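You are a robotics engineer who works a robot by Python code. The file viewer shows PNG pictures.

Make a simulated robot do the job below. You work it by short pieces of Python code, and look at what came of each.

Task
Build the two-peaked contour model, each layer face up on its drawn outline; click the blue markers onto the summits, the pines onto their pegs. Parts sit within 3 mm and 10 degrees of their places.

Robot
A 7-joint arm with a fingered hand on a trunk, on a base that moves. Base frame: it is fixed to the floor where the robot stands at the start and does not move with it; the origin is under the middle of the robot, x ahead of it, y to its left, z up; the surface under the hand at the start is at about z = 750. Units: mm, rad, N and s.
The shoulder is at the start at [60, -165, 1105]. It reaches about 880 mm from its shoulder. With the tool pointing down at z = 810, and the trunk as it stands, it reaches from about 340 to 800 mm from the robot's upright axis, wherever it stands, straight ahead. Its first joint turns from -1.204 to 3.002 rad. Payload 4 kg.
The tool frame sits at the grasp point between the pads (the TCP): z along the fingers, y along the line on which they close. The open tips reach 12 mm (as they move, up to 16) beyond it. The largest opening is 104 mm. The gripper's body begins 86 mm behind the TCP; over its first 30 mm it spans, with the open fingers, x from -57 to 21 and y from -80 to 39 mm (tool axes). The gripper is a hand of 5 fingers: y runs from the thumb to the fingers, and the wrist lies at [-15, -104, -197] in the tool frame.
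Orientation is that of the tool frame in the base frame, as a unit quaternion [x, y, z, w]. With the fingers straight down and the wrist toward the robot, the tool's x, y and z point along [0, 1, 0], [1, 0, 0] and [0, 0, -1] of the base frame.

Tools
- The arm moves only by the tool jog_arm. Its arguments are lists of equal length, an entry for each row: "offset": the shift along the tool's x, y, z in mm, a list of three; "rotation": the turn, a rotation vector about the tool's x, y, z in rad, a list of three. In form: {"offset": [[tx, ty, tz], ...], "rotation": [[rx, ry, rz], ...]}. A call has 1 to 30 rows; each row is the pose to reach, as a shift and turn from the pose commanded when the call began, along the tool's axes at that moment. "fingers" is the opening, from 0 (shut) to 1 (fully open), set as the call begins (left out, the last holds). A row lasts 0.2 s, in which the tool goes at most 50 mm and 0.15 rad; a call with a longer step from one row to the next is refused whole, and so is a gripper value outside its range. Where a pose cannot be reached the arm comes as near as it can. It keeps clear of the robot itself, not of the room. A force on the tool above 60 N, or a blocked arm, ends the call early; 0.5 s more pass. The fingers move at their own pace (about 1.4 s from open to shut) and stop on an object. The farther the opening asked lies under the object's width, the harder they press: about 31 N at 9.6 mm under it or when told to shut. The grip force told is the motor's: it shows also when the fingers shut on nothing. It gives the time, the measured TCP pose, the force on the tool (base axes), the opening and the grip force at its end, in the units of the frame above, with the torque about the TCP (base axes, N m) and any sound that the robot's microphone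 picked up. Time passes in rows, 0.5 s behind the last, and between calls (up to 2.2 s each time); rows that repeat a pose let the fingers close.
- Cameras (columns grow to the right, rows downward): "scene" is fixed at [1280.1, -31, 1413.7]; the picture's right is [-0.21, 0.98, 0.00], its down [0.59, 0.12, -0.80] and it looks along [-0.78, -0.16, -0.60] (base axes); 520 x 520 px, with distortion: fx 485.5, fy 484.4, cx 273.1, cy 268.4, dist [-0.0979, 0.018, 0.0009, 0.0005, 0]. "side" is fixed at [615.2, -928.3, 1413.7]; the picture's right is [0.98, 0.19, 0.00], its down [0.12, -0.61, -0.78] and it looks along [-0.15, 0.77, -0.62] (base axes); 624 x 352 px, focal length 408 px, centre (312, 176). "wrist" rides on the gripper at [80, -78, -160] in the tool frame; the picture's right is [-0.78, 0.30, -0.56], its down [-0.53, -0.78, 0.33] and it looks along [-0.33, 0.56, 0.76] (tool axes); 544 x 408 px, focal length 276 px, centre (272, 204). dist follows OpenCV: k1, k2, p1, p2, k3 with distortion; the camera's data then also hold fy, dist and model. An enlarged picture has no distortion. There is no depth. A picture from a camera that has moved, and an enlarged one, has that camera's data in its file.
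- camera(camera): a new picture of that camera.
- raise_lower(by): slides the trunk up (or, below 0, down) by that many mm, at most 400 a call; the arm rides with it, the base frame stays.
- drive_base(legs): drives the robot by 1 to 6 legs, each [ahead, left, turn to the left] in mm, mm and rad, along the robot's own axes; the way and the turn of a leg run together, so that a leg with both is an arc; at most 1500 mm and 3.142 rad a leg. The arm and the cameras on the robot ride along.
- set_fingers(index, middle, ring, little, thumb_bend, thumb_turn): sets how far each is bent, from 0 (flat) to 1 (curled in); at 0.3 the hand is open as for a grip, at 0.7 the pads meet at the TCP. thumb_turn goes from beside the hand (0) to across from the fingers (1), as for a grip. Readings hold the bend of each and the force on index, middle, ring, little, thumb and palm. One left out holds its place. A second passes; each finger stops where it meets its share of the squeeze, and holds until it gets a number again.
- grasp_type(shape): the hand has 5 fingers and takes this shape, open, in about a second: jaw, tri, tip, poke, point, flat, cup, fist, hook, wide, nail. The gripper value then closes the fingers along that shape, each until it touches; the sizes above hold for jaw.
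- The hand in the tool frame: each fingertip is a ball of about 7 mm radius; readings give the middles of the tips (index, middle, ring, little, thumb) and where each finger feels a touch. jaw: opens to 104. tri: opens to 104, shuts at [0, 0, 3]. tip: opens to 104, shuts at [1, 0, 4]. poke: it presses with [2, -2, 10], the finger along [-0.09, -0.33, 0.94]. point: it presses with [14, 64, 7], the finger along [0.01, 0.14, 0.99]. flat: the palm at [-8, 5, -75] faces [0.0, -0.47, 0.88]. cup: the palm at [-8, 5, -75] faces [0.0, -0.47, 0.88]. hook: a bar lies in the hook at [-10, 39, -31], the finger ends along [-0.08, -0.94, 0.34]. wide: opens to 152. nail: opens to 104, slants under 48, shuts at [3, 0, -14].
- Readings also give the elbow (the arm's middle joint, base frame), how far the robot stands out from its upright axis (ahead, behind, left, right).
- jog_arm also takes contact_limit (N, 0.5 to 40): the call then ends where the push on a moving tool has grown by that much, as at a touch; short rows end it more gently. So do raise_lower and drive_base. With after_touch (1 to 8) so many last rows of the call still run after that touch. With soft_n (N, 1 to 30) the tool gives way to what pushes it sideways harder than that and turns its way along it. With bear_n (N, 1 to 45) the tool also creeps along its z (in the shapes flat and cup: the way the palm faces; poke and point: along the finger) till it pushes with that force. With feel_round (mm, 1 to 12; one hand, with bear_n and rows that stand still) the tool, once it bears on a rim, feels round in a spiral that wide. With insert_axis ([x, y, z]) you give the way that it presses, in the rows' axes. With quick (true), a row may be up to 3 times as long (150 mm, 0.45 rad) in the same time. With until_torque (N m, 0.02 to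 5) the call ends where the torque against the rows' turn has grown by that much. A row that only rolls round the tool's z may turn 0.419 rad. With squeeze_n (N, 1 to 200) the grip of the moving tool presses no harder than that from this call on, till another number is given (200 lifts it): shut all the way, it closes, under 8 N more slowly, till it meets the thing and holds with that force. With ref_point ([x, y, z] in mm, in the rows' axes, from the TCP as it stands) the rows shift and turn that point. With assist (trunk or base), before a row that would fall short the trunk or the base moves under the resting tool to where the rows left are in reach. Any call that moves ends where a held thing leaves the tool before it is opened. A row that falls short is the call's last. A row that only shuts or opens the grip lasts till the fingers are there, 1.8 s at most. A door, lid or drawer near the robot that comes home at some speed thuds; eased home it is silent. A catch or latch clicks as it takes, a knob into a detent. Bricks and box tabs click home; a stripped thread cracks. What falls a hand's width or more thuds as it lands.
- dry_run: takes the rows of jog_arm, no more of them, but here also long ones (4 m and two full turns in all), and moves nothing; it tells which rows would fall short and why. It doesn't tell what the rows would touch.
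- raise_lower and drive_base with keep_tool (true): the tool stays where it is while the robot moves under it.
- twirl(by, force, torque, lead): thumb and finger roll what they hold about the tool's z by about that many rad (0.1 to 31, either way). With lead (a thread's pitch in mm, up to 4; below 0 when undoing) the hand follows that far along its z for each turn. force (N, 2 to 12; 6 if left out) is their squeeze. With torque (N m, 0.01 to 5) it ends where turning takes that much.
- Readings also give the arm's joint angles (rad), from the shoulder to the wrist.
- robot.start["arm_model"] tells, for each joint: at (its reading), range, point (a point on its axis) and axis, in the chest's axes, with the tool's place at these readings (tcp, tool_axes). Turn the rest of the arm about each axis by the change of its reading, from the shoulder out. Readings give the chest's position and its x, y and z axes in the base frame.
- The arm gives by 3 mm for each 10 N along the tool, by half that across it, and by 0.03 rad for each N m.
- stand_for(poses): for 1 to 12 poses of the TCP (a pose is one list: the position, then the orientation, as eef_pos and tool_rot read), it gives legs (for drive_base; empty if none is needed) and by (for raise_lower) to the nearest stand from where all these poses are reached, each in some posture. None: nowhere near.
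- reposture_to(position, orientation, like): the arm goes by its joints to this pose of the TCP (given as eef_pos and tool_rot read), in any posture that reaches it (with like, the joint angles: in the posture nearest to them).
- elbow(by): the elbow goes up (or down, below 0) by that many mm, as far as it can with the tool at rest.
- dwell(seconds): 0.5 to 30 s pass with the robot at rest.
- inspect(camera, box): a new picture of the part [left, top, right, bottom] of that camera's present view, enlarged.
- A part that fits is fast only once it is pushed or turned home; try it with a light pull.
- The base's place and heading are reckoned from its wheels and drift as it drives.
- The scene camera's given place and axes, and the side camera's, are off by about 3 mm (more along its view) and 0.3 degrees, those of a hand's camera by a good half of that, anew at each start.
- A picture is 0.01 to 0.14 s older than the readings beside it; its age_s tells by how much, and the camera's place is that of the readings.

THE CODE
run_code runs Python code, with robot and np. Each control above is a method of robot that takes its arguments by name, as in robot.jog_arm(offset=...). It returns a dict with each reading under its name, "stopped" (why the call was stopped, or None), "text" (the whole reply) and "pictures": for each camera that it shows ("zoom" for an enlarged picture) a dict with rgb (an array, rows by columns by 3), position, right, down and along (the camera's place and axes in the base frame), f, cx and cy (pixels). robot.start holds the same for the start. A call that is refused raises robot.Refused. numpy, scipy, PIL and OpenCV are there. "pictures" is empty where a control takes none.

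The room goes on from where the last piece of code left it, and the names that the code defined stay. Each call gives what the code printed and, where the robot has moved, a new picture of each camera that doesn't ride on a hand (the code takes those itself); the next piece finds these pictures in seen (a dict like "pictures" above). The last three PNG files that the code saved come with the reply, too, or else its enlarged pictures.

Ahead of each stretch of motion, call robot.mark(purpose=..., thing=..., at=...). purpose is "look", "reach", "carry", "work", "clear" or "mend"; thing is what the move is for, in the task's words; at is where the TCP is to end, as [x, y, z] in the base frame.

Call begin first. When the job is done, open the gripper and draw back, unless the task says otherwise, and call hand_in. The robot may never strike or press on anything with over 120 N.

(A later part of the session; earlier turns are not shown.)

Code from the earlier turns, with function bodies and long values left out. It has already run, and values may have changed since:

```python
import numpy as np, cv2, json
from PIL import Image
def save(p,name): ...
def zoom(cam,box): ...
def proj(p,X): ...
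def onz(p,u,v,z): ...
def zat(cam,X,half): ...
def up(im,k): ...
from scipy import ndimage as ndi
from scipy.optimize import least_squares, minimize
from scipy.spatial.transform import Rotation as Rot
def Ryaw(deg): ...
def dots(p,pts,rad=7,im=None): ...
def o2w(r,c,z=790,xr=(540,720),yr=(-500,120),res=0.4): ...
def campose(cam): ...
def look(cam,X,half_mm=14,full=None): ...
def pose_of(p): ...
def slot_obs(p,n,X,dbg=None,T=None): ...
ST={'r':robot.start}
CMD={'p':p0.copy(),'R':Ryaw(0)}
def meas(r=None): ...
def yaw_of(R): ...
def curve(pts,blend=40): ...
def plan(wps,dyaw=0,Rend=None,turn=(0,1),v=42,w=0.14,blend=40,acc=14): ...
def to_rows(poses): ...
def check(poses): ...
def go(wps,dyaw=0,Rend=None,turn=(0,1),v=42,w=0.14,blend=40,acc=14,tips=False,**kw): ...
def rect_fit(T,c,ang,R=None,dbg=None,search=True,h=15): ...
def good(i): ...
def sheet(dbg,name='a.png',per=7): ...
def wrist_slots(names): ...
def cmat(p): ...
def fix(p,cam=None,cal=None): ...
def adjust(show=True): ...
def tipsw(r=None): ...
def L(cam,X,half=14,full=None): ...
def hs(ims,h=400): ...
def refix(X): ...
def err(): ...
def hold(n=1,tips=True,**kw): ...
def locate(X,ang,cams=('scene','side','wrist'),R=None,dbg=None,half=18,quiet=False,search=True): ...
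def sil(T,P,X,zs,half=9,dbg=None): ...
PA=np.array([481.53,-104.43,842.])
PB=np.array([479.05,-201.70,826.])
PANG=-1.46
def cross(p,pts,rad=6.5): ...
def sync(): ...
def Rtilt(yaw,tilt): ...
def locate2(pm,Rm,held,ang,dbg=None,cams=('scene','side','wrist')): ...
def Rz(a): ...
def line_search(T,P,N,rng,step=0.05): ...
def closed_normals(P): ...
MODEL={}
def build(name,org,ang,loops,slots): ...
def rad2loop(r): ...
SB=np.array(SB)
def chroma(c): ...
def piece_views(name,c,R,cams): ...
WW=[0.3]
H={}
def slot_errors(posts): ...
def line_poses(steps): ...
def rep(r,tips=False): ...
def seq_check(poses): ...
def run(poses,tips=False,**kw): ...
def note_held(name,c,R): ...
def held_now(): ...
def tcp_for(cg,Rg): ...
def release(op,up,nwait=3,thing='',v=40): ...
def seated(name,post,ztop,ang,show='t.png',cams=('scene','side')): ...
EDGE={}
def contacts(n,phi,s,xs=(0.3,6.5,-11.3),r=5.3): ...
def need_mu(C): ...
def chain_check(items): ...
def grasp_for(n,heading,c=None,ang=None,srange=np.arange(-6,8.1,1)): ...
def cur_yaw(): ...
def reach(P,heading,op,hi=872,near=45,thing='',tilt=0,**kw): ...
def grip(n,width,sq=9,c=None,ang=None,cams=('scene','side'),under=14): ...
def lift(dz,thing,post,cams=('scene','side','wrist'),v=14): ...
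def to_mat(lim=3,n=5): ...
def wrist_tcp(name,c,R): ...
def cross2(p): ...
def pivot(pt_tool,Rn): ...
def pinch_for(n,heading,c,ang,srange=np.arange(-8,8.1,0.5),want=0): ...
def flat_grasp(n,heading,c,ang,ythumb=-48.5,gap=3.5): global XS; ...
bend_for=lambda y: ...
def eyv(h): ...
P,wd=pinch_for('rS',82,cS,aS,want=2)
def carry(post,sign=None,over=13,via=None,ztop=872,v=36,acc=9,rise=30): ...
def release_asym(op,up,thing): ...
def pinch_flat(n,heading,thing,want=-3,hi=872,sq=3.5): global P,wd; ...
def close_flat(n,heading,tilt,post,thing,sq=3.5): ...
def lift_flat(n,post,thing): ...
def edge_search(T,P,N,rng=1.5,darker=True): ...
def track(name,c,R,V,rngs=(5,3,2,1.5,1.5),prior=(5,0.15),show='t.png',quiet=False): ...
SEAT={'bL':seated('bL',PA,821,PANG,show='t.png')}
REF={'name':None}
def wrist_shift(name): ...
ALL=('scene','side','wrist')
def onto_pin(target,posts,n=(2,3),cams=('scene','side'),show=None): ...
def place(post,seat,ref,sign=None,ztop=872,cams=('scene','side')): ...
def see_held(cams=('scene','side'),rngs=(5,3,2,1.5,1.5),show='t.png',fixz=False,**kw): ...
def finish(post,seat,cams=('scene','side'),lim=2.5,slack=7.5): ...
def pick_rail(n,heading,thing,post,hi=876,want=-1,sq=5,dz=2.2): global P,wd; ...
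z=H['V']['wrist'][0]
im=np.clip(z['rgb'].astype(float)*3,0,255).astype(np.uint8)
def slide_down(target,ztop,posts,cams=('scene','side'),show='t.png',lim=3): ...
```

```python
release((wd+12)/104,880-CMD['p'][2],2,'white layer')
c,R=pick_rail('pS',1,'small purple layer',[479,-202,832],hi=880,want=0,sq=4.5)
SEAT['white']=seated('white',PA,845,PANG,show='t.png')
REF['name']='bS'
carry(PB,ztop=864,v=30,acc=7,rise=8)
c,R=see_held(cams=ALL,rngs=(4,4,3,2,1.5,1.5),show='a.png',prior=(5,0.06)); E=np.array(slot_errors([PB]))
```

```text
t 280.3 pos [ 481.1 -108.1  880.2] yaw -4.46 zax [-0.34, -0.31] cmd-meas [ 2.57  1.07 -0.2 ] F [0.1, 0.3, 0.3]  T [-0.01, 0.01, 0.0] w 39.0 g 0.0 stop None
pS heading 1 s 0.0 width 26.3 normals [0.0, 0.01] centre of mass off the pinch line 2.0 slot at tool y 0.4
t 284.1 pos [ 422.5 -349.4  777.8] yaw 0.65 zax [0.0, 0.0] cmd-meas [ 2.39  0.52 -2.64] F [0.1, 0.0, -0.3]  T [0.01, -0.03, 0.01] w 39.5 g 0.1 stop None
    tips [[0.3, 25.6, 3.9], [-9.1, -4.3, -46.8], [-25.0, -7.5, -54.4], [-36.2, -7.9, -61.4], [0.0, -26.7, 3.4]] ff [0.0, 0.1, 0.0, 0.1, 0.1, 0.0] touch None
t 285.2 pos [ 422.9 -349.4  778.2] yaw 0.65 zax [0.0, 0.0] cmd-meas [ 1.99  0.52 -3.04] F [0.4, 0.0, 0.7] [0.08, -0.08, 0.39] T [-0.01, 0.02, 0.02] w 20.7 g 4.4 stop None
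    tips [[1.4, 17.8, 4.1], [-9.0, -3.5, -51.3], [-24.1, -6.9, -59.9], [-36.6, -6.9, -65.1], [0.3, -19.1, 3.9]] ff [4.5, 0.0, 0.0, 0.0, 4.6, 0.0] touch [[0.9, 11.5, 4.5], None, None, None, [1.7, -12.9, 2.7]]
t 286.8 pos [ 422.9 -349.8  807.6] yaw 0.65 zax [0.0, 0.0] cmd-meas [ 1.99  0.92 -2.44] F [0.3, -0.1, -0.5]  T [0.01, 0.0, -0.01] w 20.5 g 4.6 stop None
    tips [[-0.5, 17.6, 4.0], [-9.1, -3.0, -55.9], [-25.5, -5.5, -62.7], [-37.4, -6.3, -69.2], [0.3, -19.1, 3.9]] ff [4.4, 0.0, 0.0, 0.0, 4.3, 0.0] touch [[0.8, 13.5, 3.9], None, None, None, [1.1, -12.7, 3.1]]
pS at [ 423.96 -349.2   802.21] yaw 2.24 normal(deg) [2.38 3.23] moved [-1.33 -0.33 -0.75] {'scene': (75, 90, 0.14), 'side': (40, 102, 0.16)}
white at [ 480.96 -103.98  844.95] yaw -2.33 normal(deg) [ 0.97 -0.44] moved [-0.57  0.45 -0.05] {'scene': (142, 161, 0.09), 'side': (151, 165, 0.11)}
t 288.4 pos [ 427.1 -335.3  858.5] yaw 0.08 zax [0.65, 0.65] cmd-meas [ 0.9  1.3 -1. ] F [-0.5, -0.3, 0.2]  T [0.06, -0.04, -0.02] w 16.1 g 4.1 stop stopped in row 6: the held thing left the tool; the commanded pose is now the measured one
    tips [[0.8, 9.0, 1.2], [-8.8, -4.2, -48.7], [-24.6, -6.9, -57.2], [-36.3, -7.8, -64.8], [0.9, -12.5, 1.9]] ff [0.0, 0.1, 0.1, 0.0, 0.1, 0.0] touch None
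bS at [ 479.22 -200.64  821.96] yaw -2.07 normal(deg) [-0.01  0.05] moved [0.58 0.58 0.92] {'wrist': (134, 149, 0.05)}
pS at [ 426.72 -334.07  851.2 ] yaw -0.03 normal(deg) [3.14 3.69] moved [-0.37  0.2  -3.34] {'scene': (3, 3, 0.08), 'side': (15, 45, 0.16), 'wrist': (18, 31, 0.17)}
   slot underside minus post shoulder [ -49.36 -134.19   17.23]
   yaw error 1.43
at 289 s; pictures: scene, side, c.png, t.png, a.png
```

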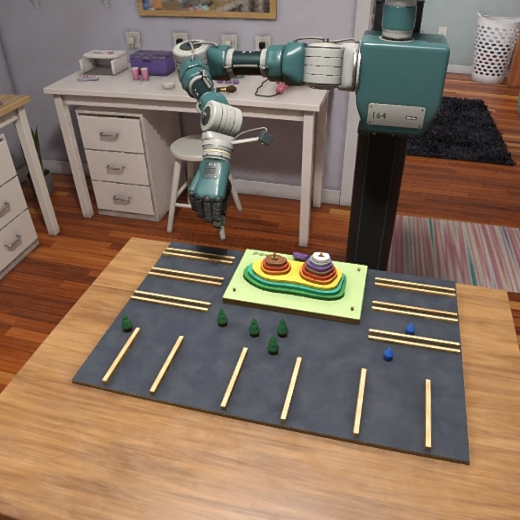

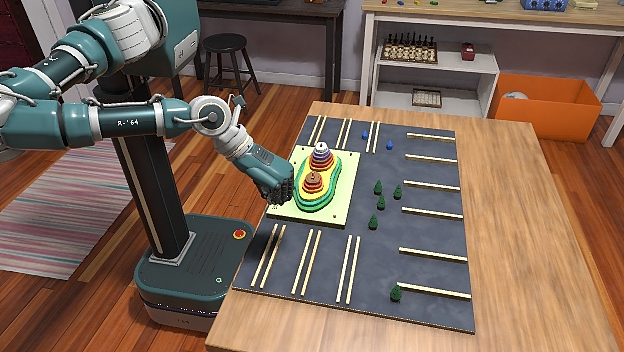

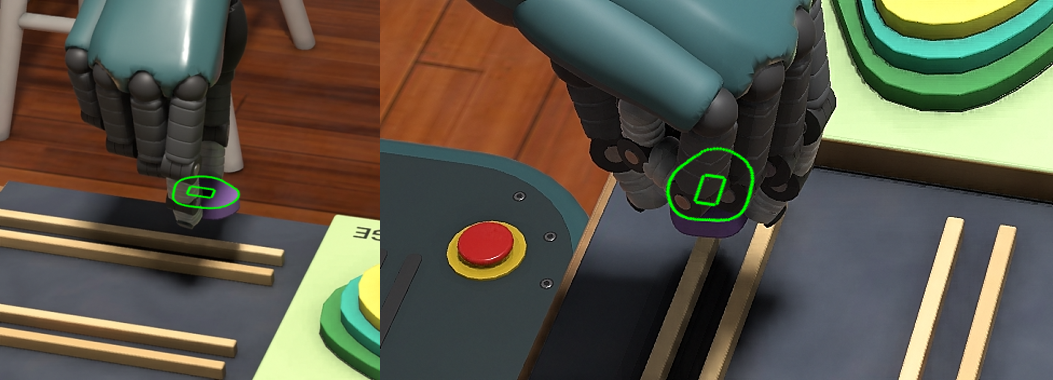

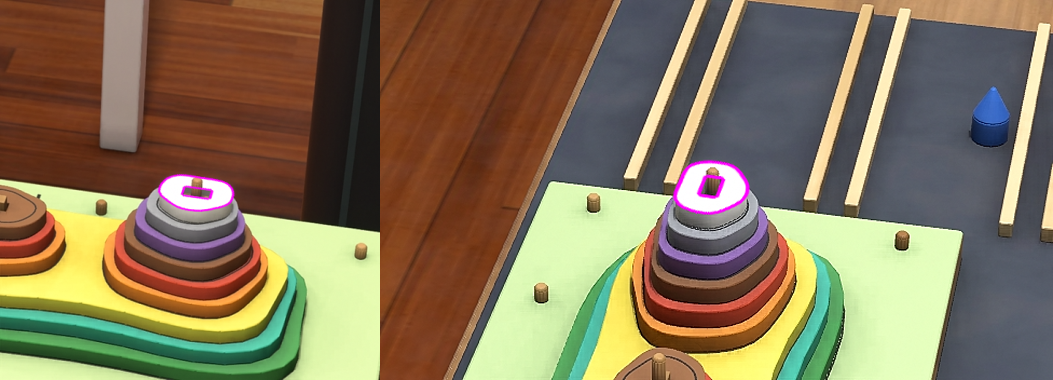

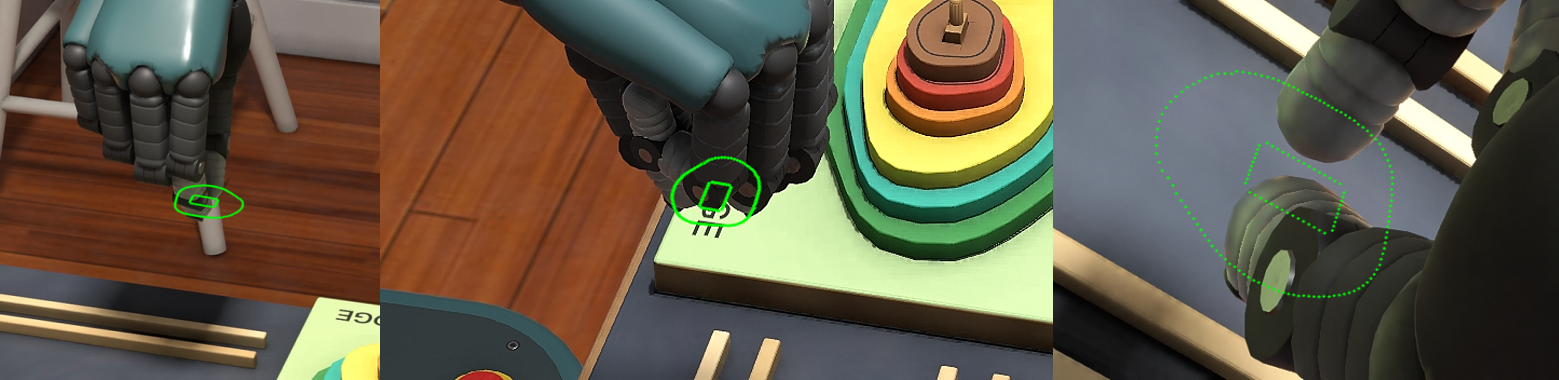

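```python
X=np.array([410,-150,780])
a=L('scene',X,45); b=L('side',X,45); w=fix(campose('wrist'),'wrist')
Image.fromarray(hs([a['rgb'],b['rgb']],520)).save('a.png')
Image.fromarray(hs([w['rgb'],robot.camera(camera='side')['pictures']['side']['rgb']],450)).save('b.png')
print(ST['r']['text'])
```

```text
time_s: 288.4
eef_pos: [427.1, -335.3, 858.5]
tool_rot: [0.707, 0.708, 0.008, 0.0]
force: [-0.5, -0.3, 0.2]
torque: [0.06, -0.04, -0.02]
width: 16.1
gripper_force: 4.1
shape: tip
bend: [0.7, 0.94, 0.96, 0.97, 0.64, 1.0]
finger forces: [0.0, 0.1, 0.1, 0.0, 0.1, 0.0]
fingertips: [[0.8, 9.0, 1.2], [-8.8, -4.2, -48.7], [-24.6, -6.9, -57.2], [-36.3, -7.8, -64.8], [0.9, -12.5, 1.9]]
joint angles: [1.798, 1.676, -1.995, 2.243, 0.993, -0.904, 0.761]
elbow: [45.9, -506.2, 1101.3]
joints allow a turn about the tool's z of: [2.094, -3.665]
trunk travel left (down, up): [-611.0, 299.0]
robot x, y, heading: [-1.5, -2.1, -0.0]
stands out: [468.0, 240.0, 240.0, 578.0]
chest position: [0.1, -4.6, 1114.7]
chest axes: [[1.0, -0.0002, -0.0005], [0.0002, 1.0, 0.0042], [0.0005, -0.0042, 1.0]]
stopped in row 6: the held thing left the tool; the commanded pose is now the measured one
at 289 s; pictures: a.png, b.png
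```

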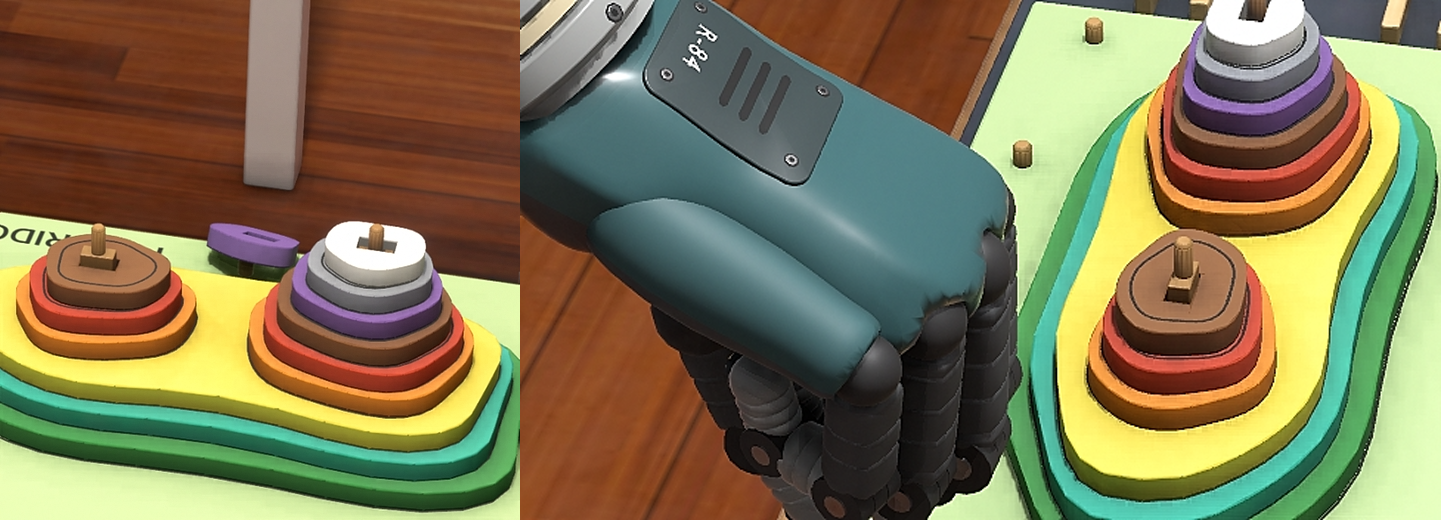

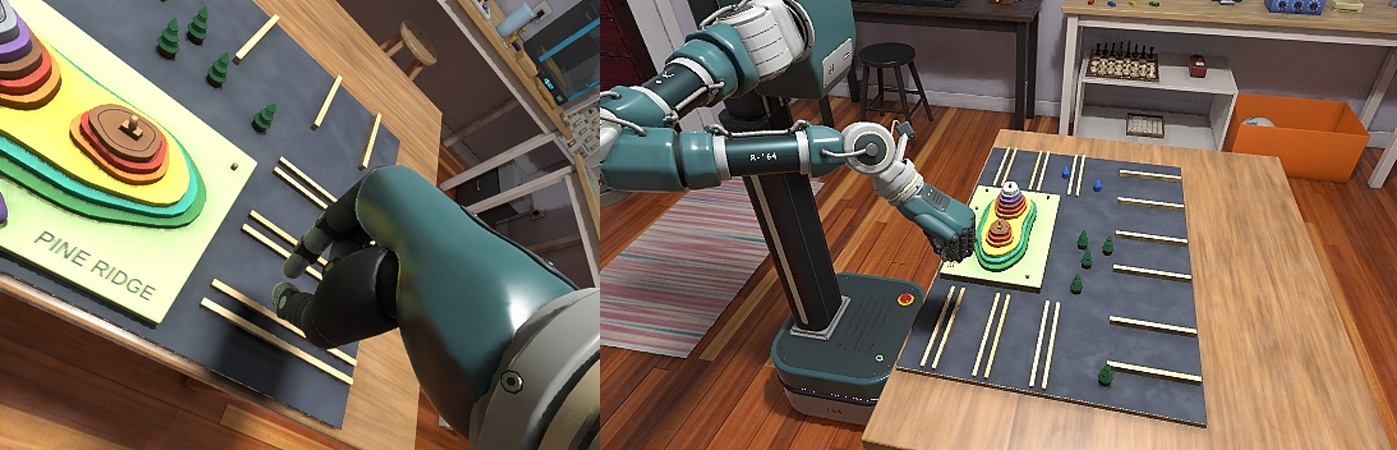

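```python
X=onz(a,253,237,789); print(X)
a2=zat('scene',X,14); a2['cam']='scene'; a2=fix(a2)
wz=zoom('wrist',[0,150,90,218]); wz['cam']='wrist'; wz=fix(wz)
Image.fromarray(hs([up(a2['rgb'],2),up(wz['rgb'],2)],640)).save('a.png')
PEG={}
for n,Xr in {'k1':(405.86,-155.82,776.23),'k2':(407.61,-88.86,776.25)}.items(): print(n,refix(Xr))
```

```text
[ 406.78 -157.67  789.  ]
k1 [ 408.1  -159.9   779.46]
k2 [409.68 -92.82 779.35]
at 289 s; pictures: a.png
```

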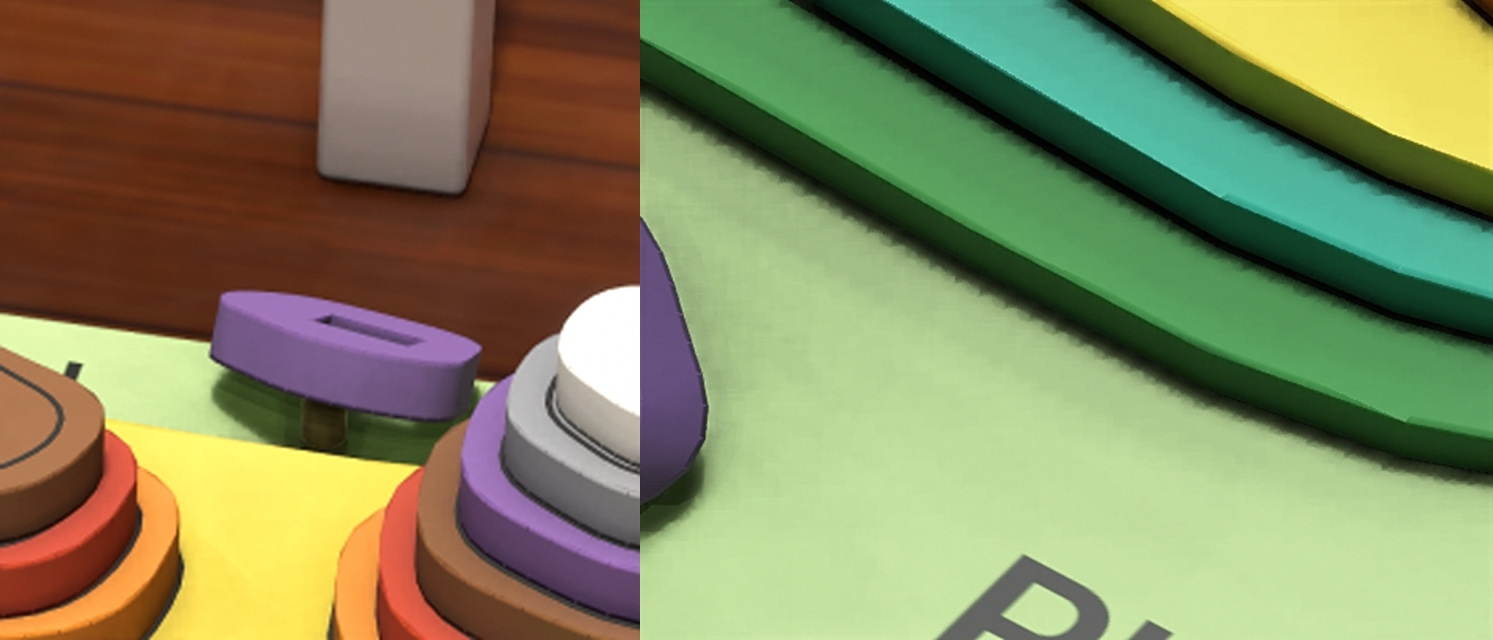

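```python
M=MODEL['pS']; MODEL['pSm']=dict(M); MODEL['pSm']['E']=M['E']*[-1,1,1]; MODEL['pSm']['EN']=M['EN']*[-1,1,1]
kx=520/640
def sil_pts():
    im=a2['rgb'].astype(int); m=(im[...,2]>im[...,1]+18)&(im[...,0]>im[...,1]+8); m[:,int(478*kx):]&=(np.arange(520)[:,None]<372*kx); m[int(425*kx):]=0; m[:,int(484*kx):]=0
    lab,_=ndi.label(ndi.binary_opening(m,iterations=1)); m=ndi.binary_fill_holes(lab==lab[int(370*kx),int(300*kx)])
    c1=max(cv2.findContours(m.astype(np.uint8),cv2.RETR_EXTERNAL,cv2.CHAIN_APPROX_NONE)[0],key=len)[::3,0,:]+0.5
    im=wz['rgb'].astype(int); m=(im[...,2]>im[...,1]+8)&(im[...,0]>im[...,1]); m=ndi.binary_opening(m,iterations=1)
    c2=max(cv2.findContours(m.astype(np.uint8),cv2.RETR_EXTERNAL,cv2.CHAIN_APPROX_NONE)[0],key=len)[::3,0,:]+0.5; c2=c2[c2[:,0]>3]
    return c1,c2
c1,c2=sil_pts(); slotpx=np.array([[327,314],[424,337],[412,346],[313,322]])*kx
def fit_loose(name,c,R,views,corners=None,d0=None):
    E_=MODEL[name]['E']; body=np.vstack([E_,E_-[0,0,8]]); SC=np.array([[3.5,6.5,0],[3.5,-6.5,0],[-3.5,6.5,0],[-3.5,-6.5,0]])
    def f(x):
        Rr=Rot.from_rotvec(x[3:]).as_matrix()@R; W=c+x[:3]+body@Rr.T; out=[]
        for p,pts,wgt in views:
            s=((c-p['position'])@p['along'])/p['f']; hull=cv2.convexHull(proj(p,W).astype(np.float32))[:,0,:].astype(float)
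            e_=np.roll(hull,-1,0)-hull; n_=np.stack([e_[:,1],-e_[:,0]],-1); n_/=np.linalg.norm(n_,axis=1)[:,None]+1e-9; n_*=np.sign(((hull-hull.mean(0))*n_).sum(1))[:,None]
            out.append(((pts[:,None]-hull[None])*n_[None]).sum(-1).max(1)*s*wgt)
        if corners is not None:
            p,px=corners; uv=proj(p,c+x[:3]+SC@Rr.T); s=((c-p['position'])@p['along'])/p['f']
            for q in px: out.append((uv[np.linalg.norm(uv-q,axis=1).argmin()]-q)*s*3)
        out.append(x[:3]*0.01)
        return np.concatenate(out)
    s=least_squares(f,np.zeros(6),loss='soft_l1',f_scale=0.2,diff_step=None,x_scale=[1,1,1,.05,.05,.05],jac=lambda x:np.stack([(f(x+d)-f(x-d))/(2*d.sum()) for d in np.diag([.05]*3+[.003]*3)],1))
    return c+s.x[:3],Rot.from_rotvec(s.x[3:]).as_matrix()@R,s.cost
res=[]
for name,yaw in(('pS',0),('pS',180),('pSm',0),('pSm',180)):
    best=None
    for dyaw in(-15,0,15):
        c_,R_,cost=fit_loose(name,onz(a2,368*kx,330*kx,785),Rot.from_euler('y',-20,degrees=True).as_matrix()@Rz(yaw+dyaw),[(a2,c1,1),(wz,c2,0.5)],(a2,slotpx))
        if best is None or cost<best[2]: best=(c_,R_,cost)
    c_,R_,cost=best; E_=MODEL[name]['E']; low=(c_+(E_-[0,0,8])@R_.T); i=low[:,2].argmin()
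    print(name,yaw,'cost %.2f'%cost,c_,'yaw %.1f'%np.degrees(np.arctan2(R_[1,0],R_[0,0])),'normal',np.degrees(np.arcsin(R_[:2,2])),'lowest',low[i]); res.append((name,c_,R_))
ims=[]
for name,c_,R_ in res:
    im=a2['rgb'].copy(); E_=MODEL[name]['E']
    for u,v in proj(a2,c_+np.vstack([E_,E_-[0,0,8],SB])@R_.T): cv2.circle(im,(int(u),int(v)),0,(0,255,0),-1)
    ims.append(up(im[210:370,150:420],3))
Image.fromarray(np.vstack([np.hstack(ims[:2]),np.hstack(ims[2:])])).save('a.png')
```

```text
pS 0 cost 11.98 [ 398.36 -159.75  784.23] yaw 42.5 normal [-26.59   9.32] lowest [ 388.26 -150.5   768.29]
pS 180 cost 8.29 [ 401.45 -155.43  786.01] yaw 165.1 normal [-26.13   5.44] lowest [ 393.62 -153.87  773.02]
pSm 0 cost 11.59 [ 398.7  -159.37  784.34] yaw 51.6 normal [-26.85   9.52] lowest [ 387.95 -151.33  768.16]
pSm 180 cost 10.63 [ 400.65 -155.64  785.49] yaw 166.8 normal [-26.14   5.37] lowest [ 391.95 -154.98  772.17]
at 289 s; pictures: a.png
```

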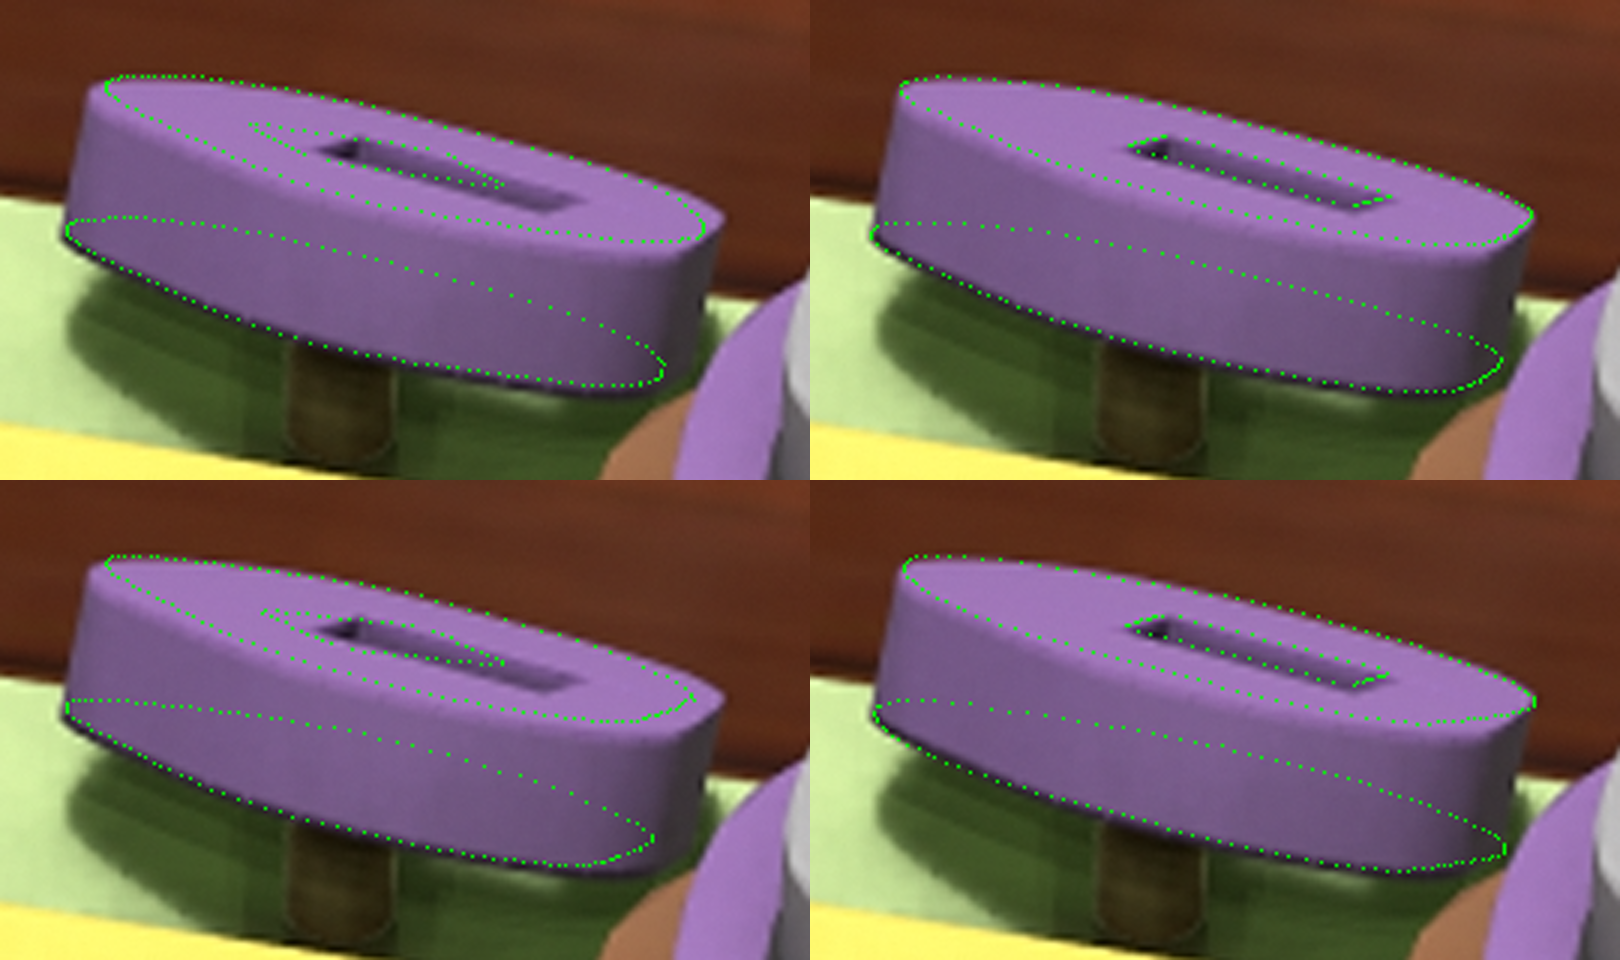

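```python
_,cP,RP=res[1]
robot.mark(purpose='mend',thing='small purple layer',at=cP.round().tolist())
rep(robot.grasp_type(shape='tri'),True)
Rg=RP@Ryaw(0); ph=cP+RP[:,2]*52
dy=165-cur_yaw()
ps=plan([[400,-240,880],ph+RP[:,2]*22,ph],dyaw=dy,Rend=Rg,turn=(0,0.93),blend=[60,18],v=30,w=0.146,acc=9); print(len(ps),check(ps))
print(seq_check([ps[i] for i in range(2,len(ps),3)]+[ps[-1],(cP-RP[:,2]*2,Rg),(ph,Rg)]))
```

```text
t 289.4 pos [ 427.  -333.8  859. ] yaw 0.08 zax [0.57, 0.57] cmd-meas [ 1.  -0.2 -1.5] F [-0.3, 0.4, -0.4]  T [-0.02, -0.02, 0.03] w 98.2 g 0.0 stop None
    tips [[6.8, 53.6, 4.9], [-10.0, 50.4, 5.0], [-25.3, -7.6, -57.7], [-36.3, -7.5, -63.1], [-0.4, -58.0, 2.0]] ff [0.0, 0.0, 0.0, 0.1, 0.0, 0.0] touch None
27 every row is in reach
every row is in reach
at 289 s; pictures: scene, side
```

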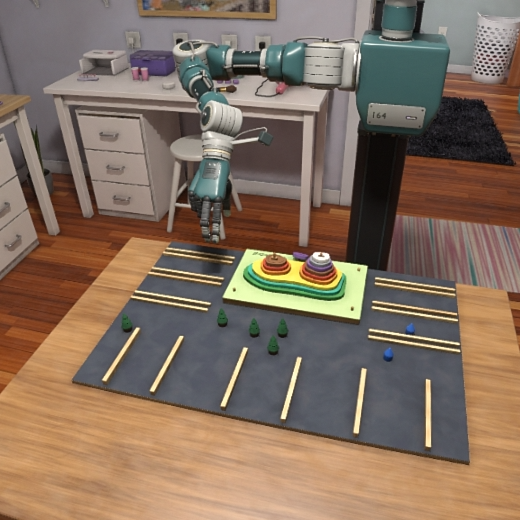

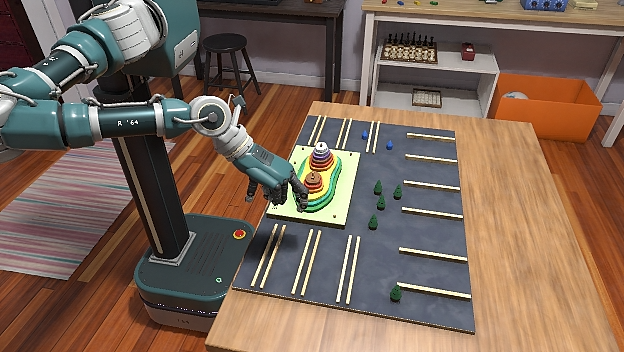

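```python
run(ps,fingers=42/104,tips=True,squeeze_n=5)
w=campose('wrist'); Vs={'scene':L('scene',cP,14),'side':L('side',cP,18),'wrist':L('wrist',cP,24,w)}
Image.fromarray(hs([v['rgb'] for v in Vs.values()],430)).save('a.png'); save(w,'b.png')
```

```text
t 295.3 pos [ 377.9 -150.1  832.5] yaw 165.41 zax [25.28, -5.65] cmd-meas [ 0.66 -0.4  -0.06] F [0.1, -0.8, -0.8]  T [0.0, -0.01, 0.02] w 41.1 g 0.1 stop None
    tips [[9.4, 28.3, 3.9], [-8.3, 28.7, 3.8], [-25.8, -6.5, -55.5], [-36.9, -7.4, -62.0], [0.1, -29.0, 2.8]] ff [0.0, 0.1, 0.0, 0.0, 0.1, 0.1] touch None
at 295 s; pictures: scene, side, a.png, b.png
```

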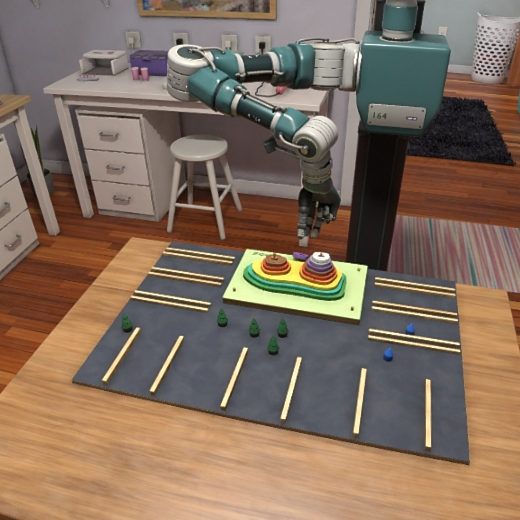

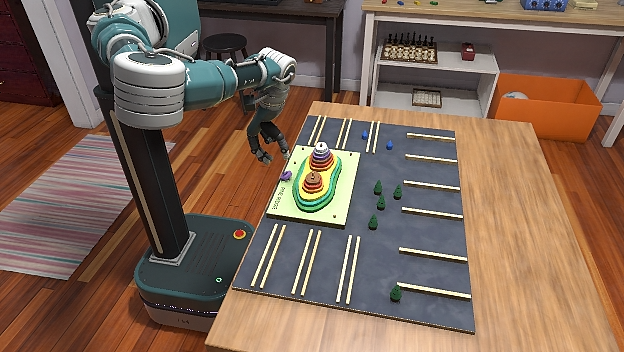

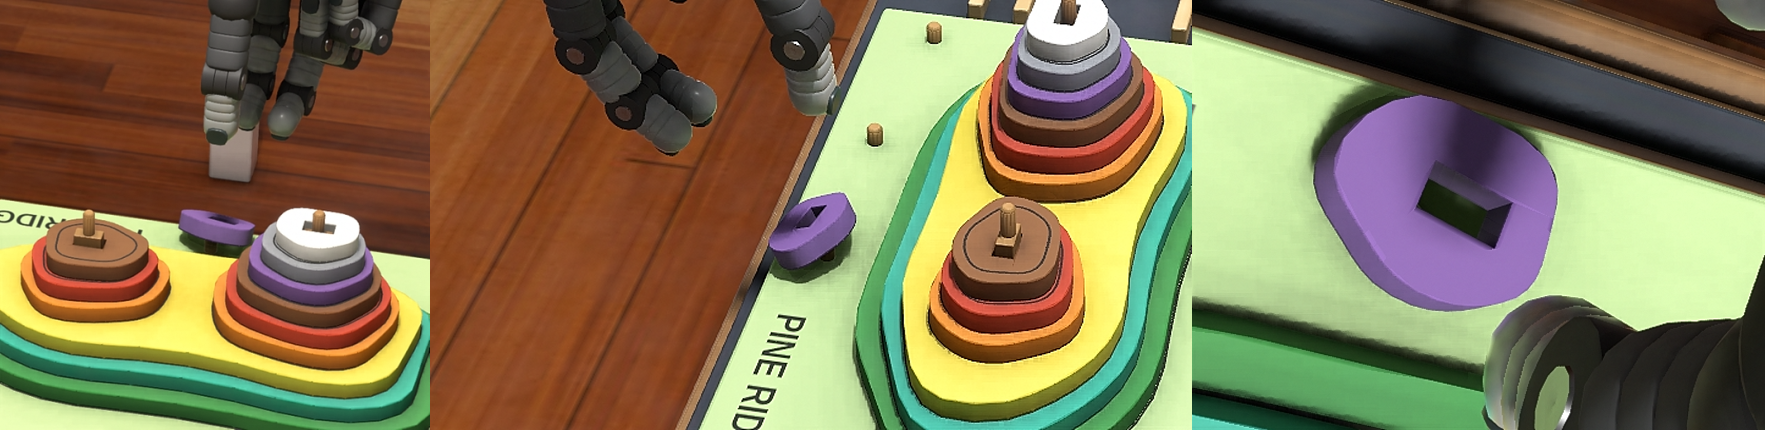

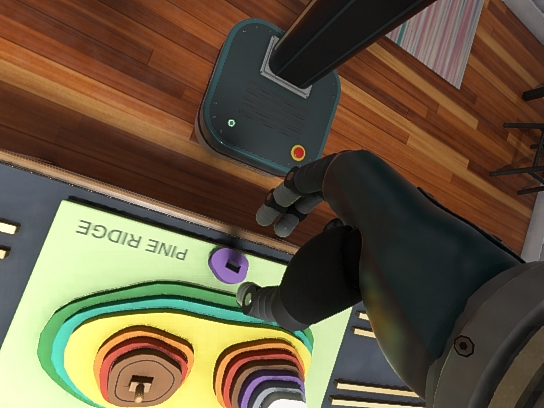

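```python
d=wrist_shift('bS'); print(d)
V={k:[dict(v)] for k,v in Vs.items()}
V['wrist'][0]['position']=V['wrist'][0]['position']+d; WW[0]=1
cU,RU=track('pS',cP,RP,V,rngs=(3,3,2,1.5,1.5),show='a.png')
cD,RD_=track('pSm',res[3][1],res[3][2],V,rngs=(3,3,2,1.5,1.5),show='b.png'); WW[0]=0.05
```

```text
bS at [ 477.8  -204.36  820.93] yaw -2.08 normal(deg) [0.01 0.04] moved [-0.85 -3.14 -0.11] {'wrist': (134, 152, 0.04)}
[0.85 3.14 0.11]
pS at [ 401.48 -155.35  785.61] yaw 166.13 normal(deg) [-24.29   5.43] moved [ 0.03  0.09 -0.4 ] {'scene': (91, 149, 0.17), 'side': (88, 159, 0.14), 'wrist': (125, 161, 0.18)}
pSm at [ 401.6  -155.46  785.65] yaw 168.23 normal(deg) [-25.1    5.85] moved [0.96 0.18 0.16] {'scene': (69, 122, 0.16), 'side': (62, 153, 0.16), 'wrist': (59, 159, 0.15)}
at 295 s; pictures: a.png, b.png
```

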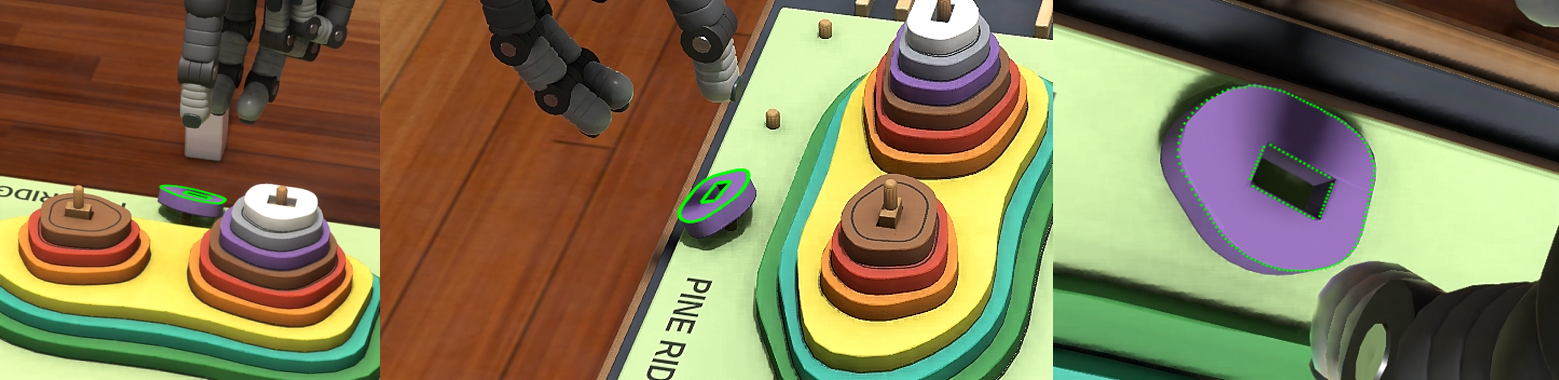

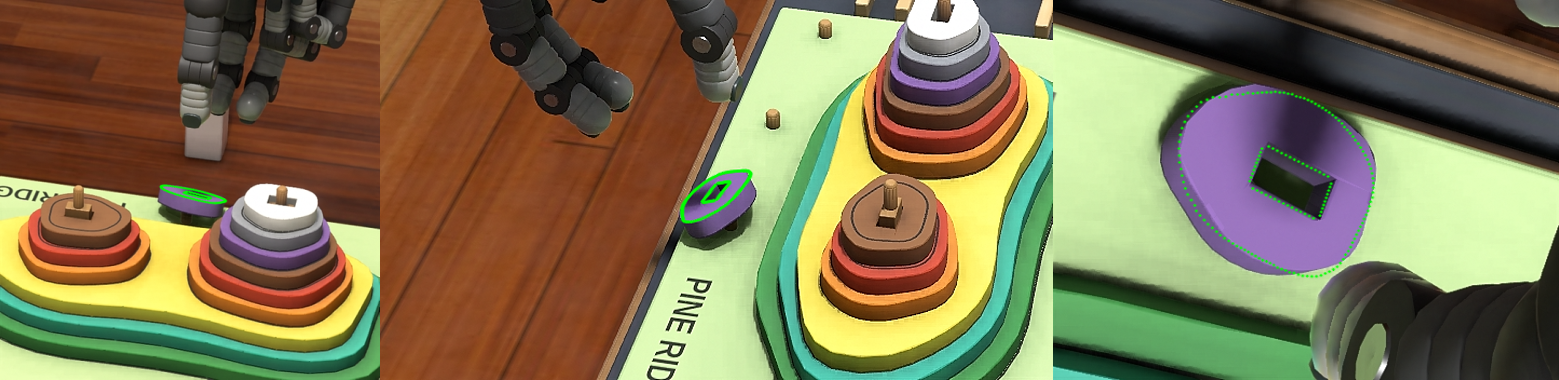

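```python
import inspect as _i
print(CMD, cU, RU, cP, RP)
ims=[L('scene',cU,40),L('side',cU,40),L('wrist',cU,40)]
Image.fromarray(hs([z['rgb'] for z in ims],500)).save('a.png')
a=robot.camera(camera='scene')['pictures']['scene']['rgb']; Image.fromarray(a).resize((1040,1040)).save('b.png')
```

```text
{'p': array([ 378.56, -150.5 ,  832.44]), 'R': array([[-0.25, -0.86,  0.44],
       [-0.97,  0.23, -0.09],
       [-0.02, -0.45, -0.89]])} [ 401.48 -155.35  785.61] [[-0.87 -0.24 -0.42]
 [ 0.22 -0.97  0.09]
 [-0.43 -0.01  0.9 ]] [ 401.45 -155.43  786.01] [[-0.86 -0.25 -0.44]
 [ 0.23 -0.97  0.09]
 [-0.45 -0.02  0.89]]
at 295 s; pictures: b.png
```

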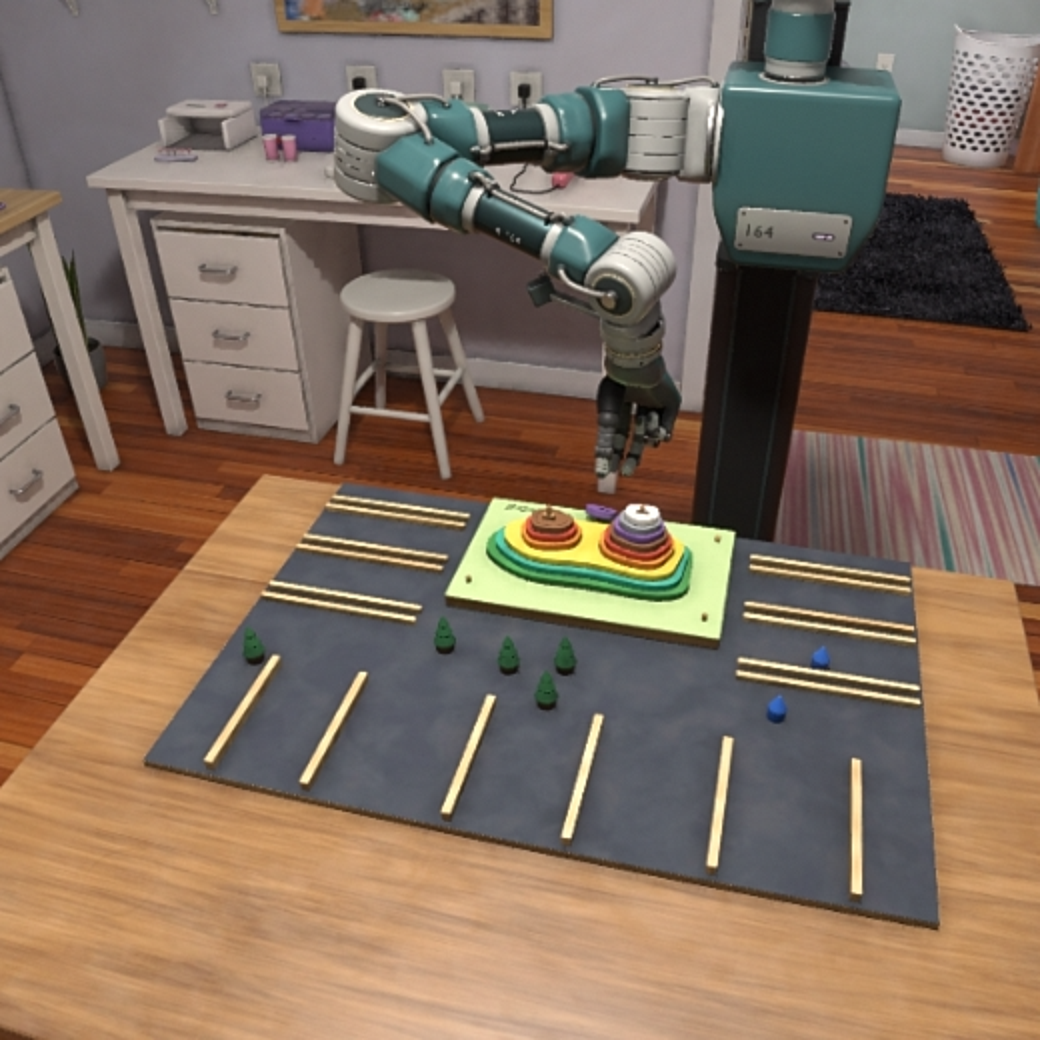

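View a.png

```text
The path a.png is not an absolute path, it should start with `/`. Maybe you meant /a.png?
```

```python
import os; print(os.getcwd())
r=ST['r']; print(r['fingertips'], r['eef_pos'])
C=contacts('pS',0,1.5,(0.1,9.2,-8.3))
for k in C: print(k)
print(EDGE['pS'].min(0),EDGE['pS'].max(0))
Rg=RU@Ryaw(0)
ex,ey,ez=Rg.T
ym=((C[1][2][1]+C[2][2][1])/2+C[0][2][1])/2
Pg=cU+RU@np.array([ym,1.5,0])+RU[:,2]*(-4.5+4.9)
print(Pg,ym)
tips=[Pg+Rg@np.array(t)+Rg[:,2]*1.1 for t in [(9.4,28.3,3.9),(-8.3,28.7,3.8),(0.1,-29,2.8)]]
print(np.array(tips))
ims=[dots(z,tips,7) for z in (L('scene',cU,45),L('side',cU,45),L('wrist',cU,45))]
Image.fromarray(hs(ims,520)).save('a.png')
```

```text
/workdir/runs/start0
[[9.4, 28.3, 3.9], [-8.3, 28.7, 3.8], [-25.8, -6.5, -55.5], [-36.9, -7.4, -62.0], [0.1, -29.0, 2.8]] [377.9, -150.1, 832.5]
(array([ -0.07, -13.54]), array([-0.03,  1.  ]), array([  0.1 , -18.84]))
(array([ 7.91, 11.7 ]), array([-0.24, -0.97]), array([ 9.2 , 16.84]))
(array([-7.51, 12.57]), array([ 0.15, -0.99]), array([-8.3 , 17.81]))
[-13.58 -14.27] [12.86 19.72]
[ 401.62 -156.93  786.29] -0.7588447383813453
[[ 376.78 -160.43  769.41]
 [ 380.56 -143.13  769.48]
 [ 428.61 -163.66  795.37]]
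at 295 s; pictures: none, as the robot has not moved
```

View /workdir/runs/start0/a.png

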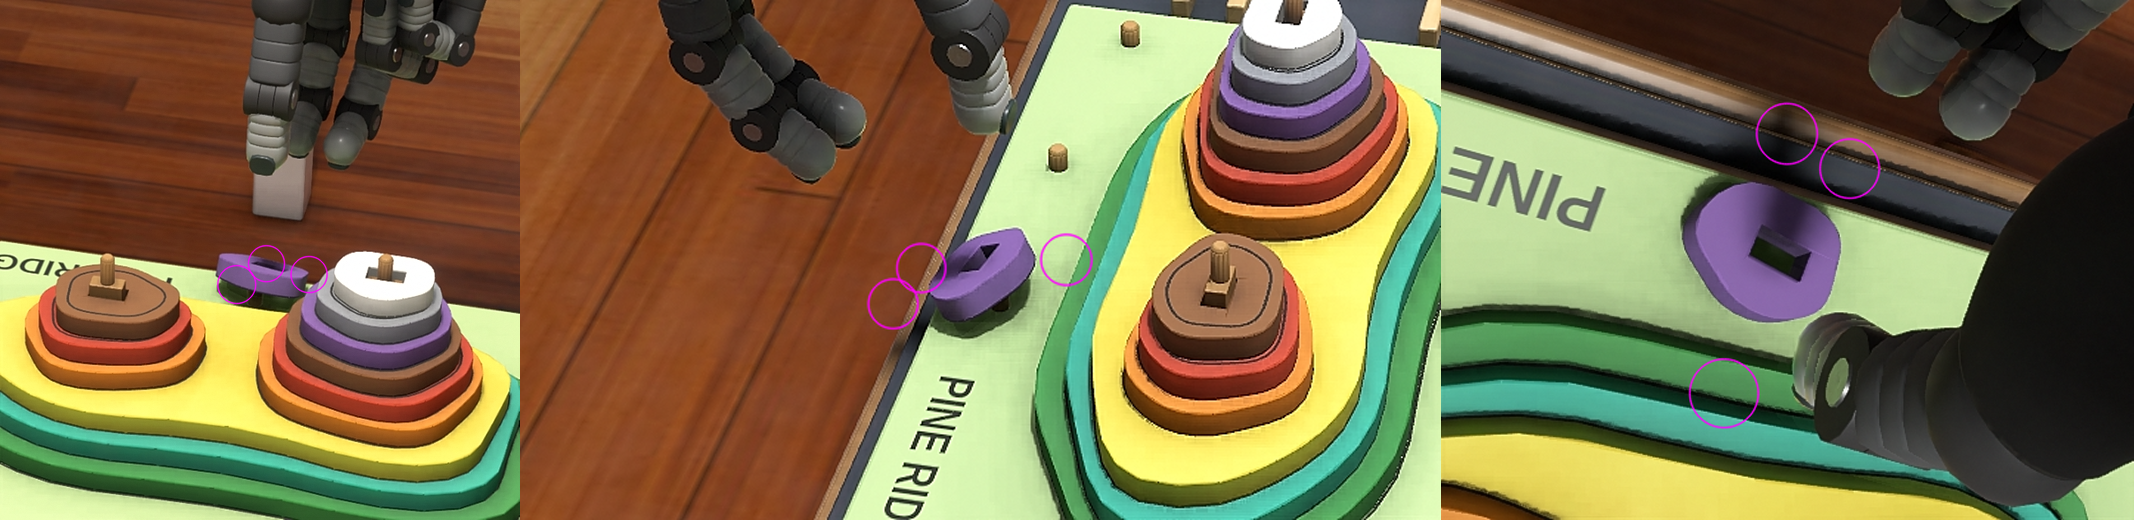

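```python
r=ST['r']; p,R=meas(r)
T3=np.array([r['fingertips'][i] for i in (0,1,4)])
tc=CMD['p']+T3@CMD['R'].T; tm=p+T3@R.T
print(tc,tm, np.degrees(Rot.from_matrix(R@CMD['R'].T).as_rotvec()))
mid=tc.mean(0)
ims=[]
for cam in('scene','side'):
    z=L(cam,mid,42); im=dots(z,tc,7); ims.append(im)
Image.fromarray(hs(ims,760)).save('a.png')
z=robot.camera(camera='wrist')['pictures']['wrist']
Image.fromarray(cv2.resize(dots(z,tm,7),None,fx=2,fy=2)).save('b.png')
```

```text
[[ 353.52 -153.47  816.04]
 [ 357.52 -136.22  816.29]
 [ 404.79 -157.53  842.99]] [[ 352.88 -153.24  816.1 ]
 [ 356.83 -135.98  816.26]
 [ 404.15 -156.99  843.1 ]] [-0.33 -0.03  0.17]
at 295 s; pictures: b.png
```

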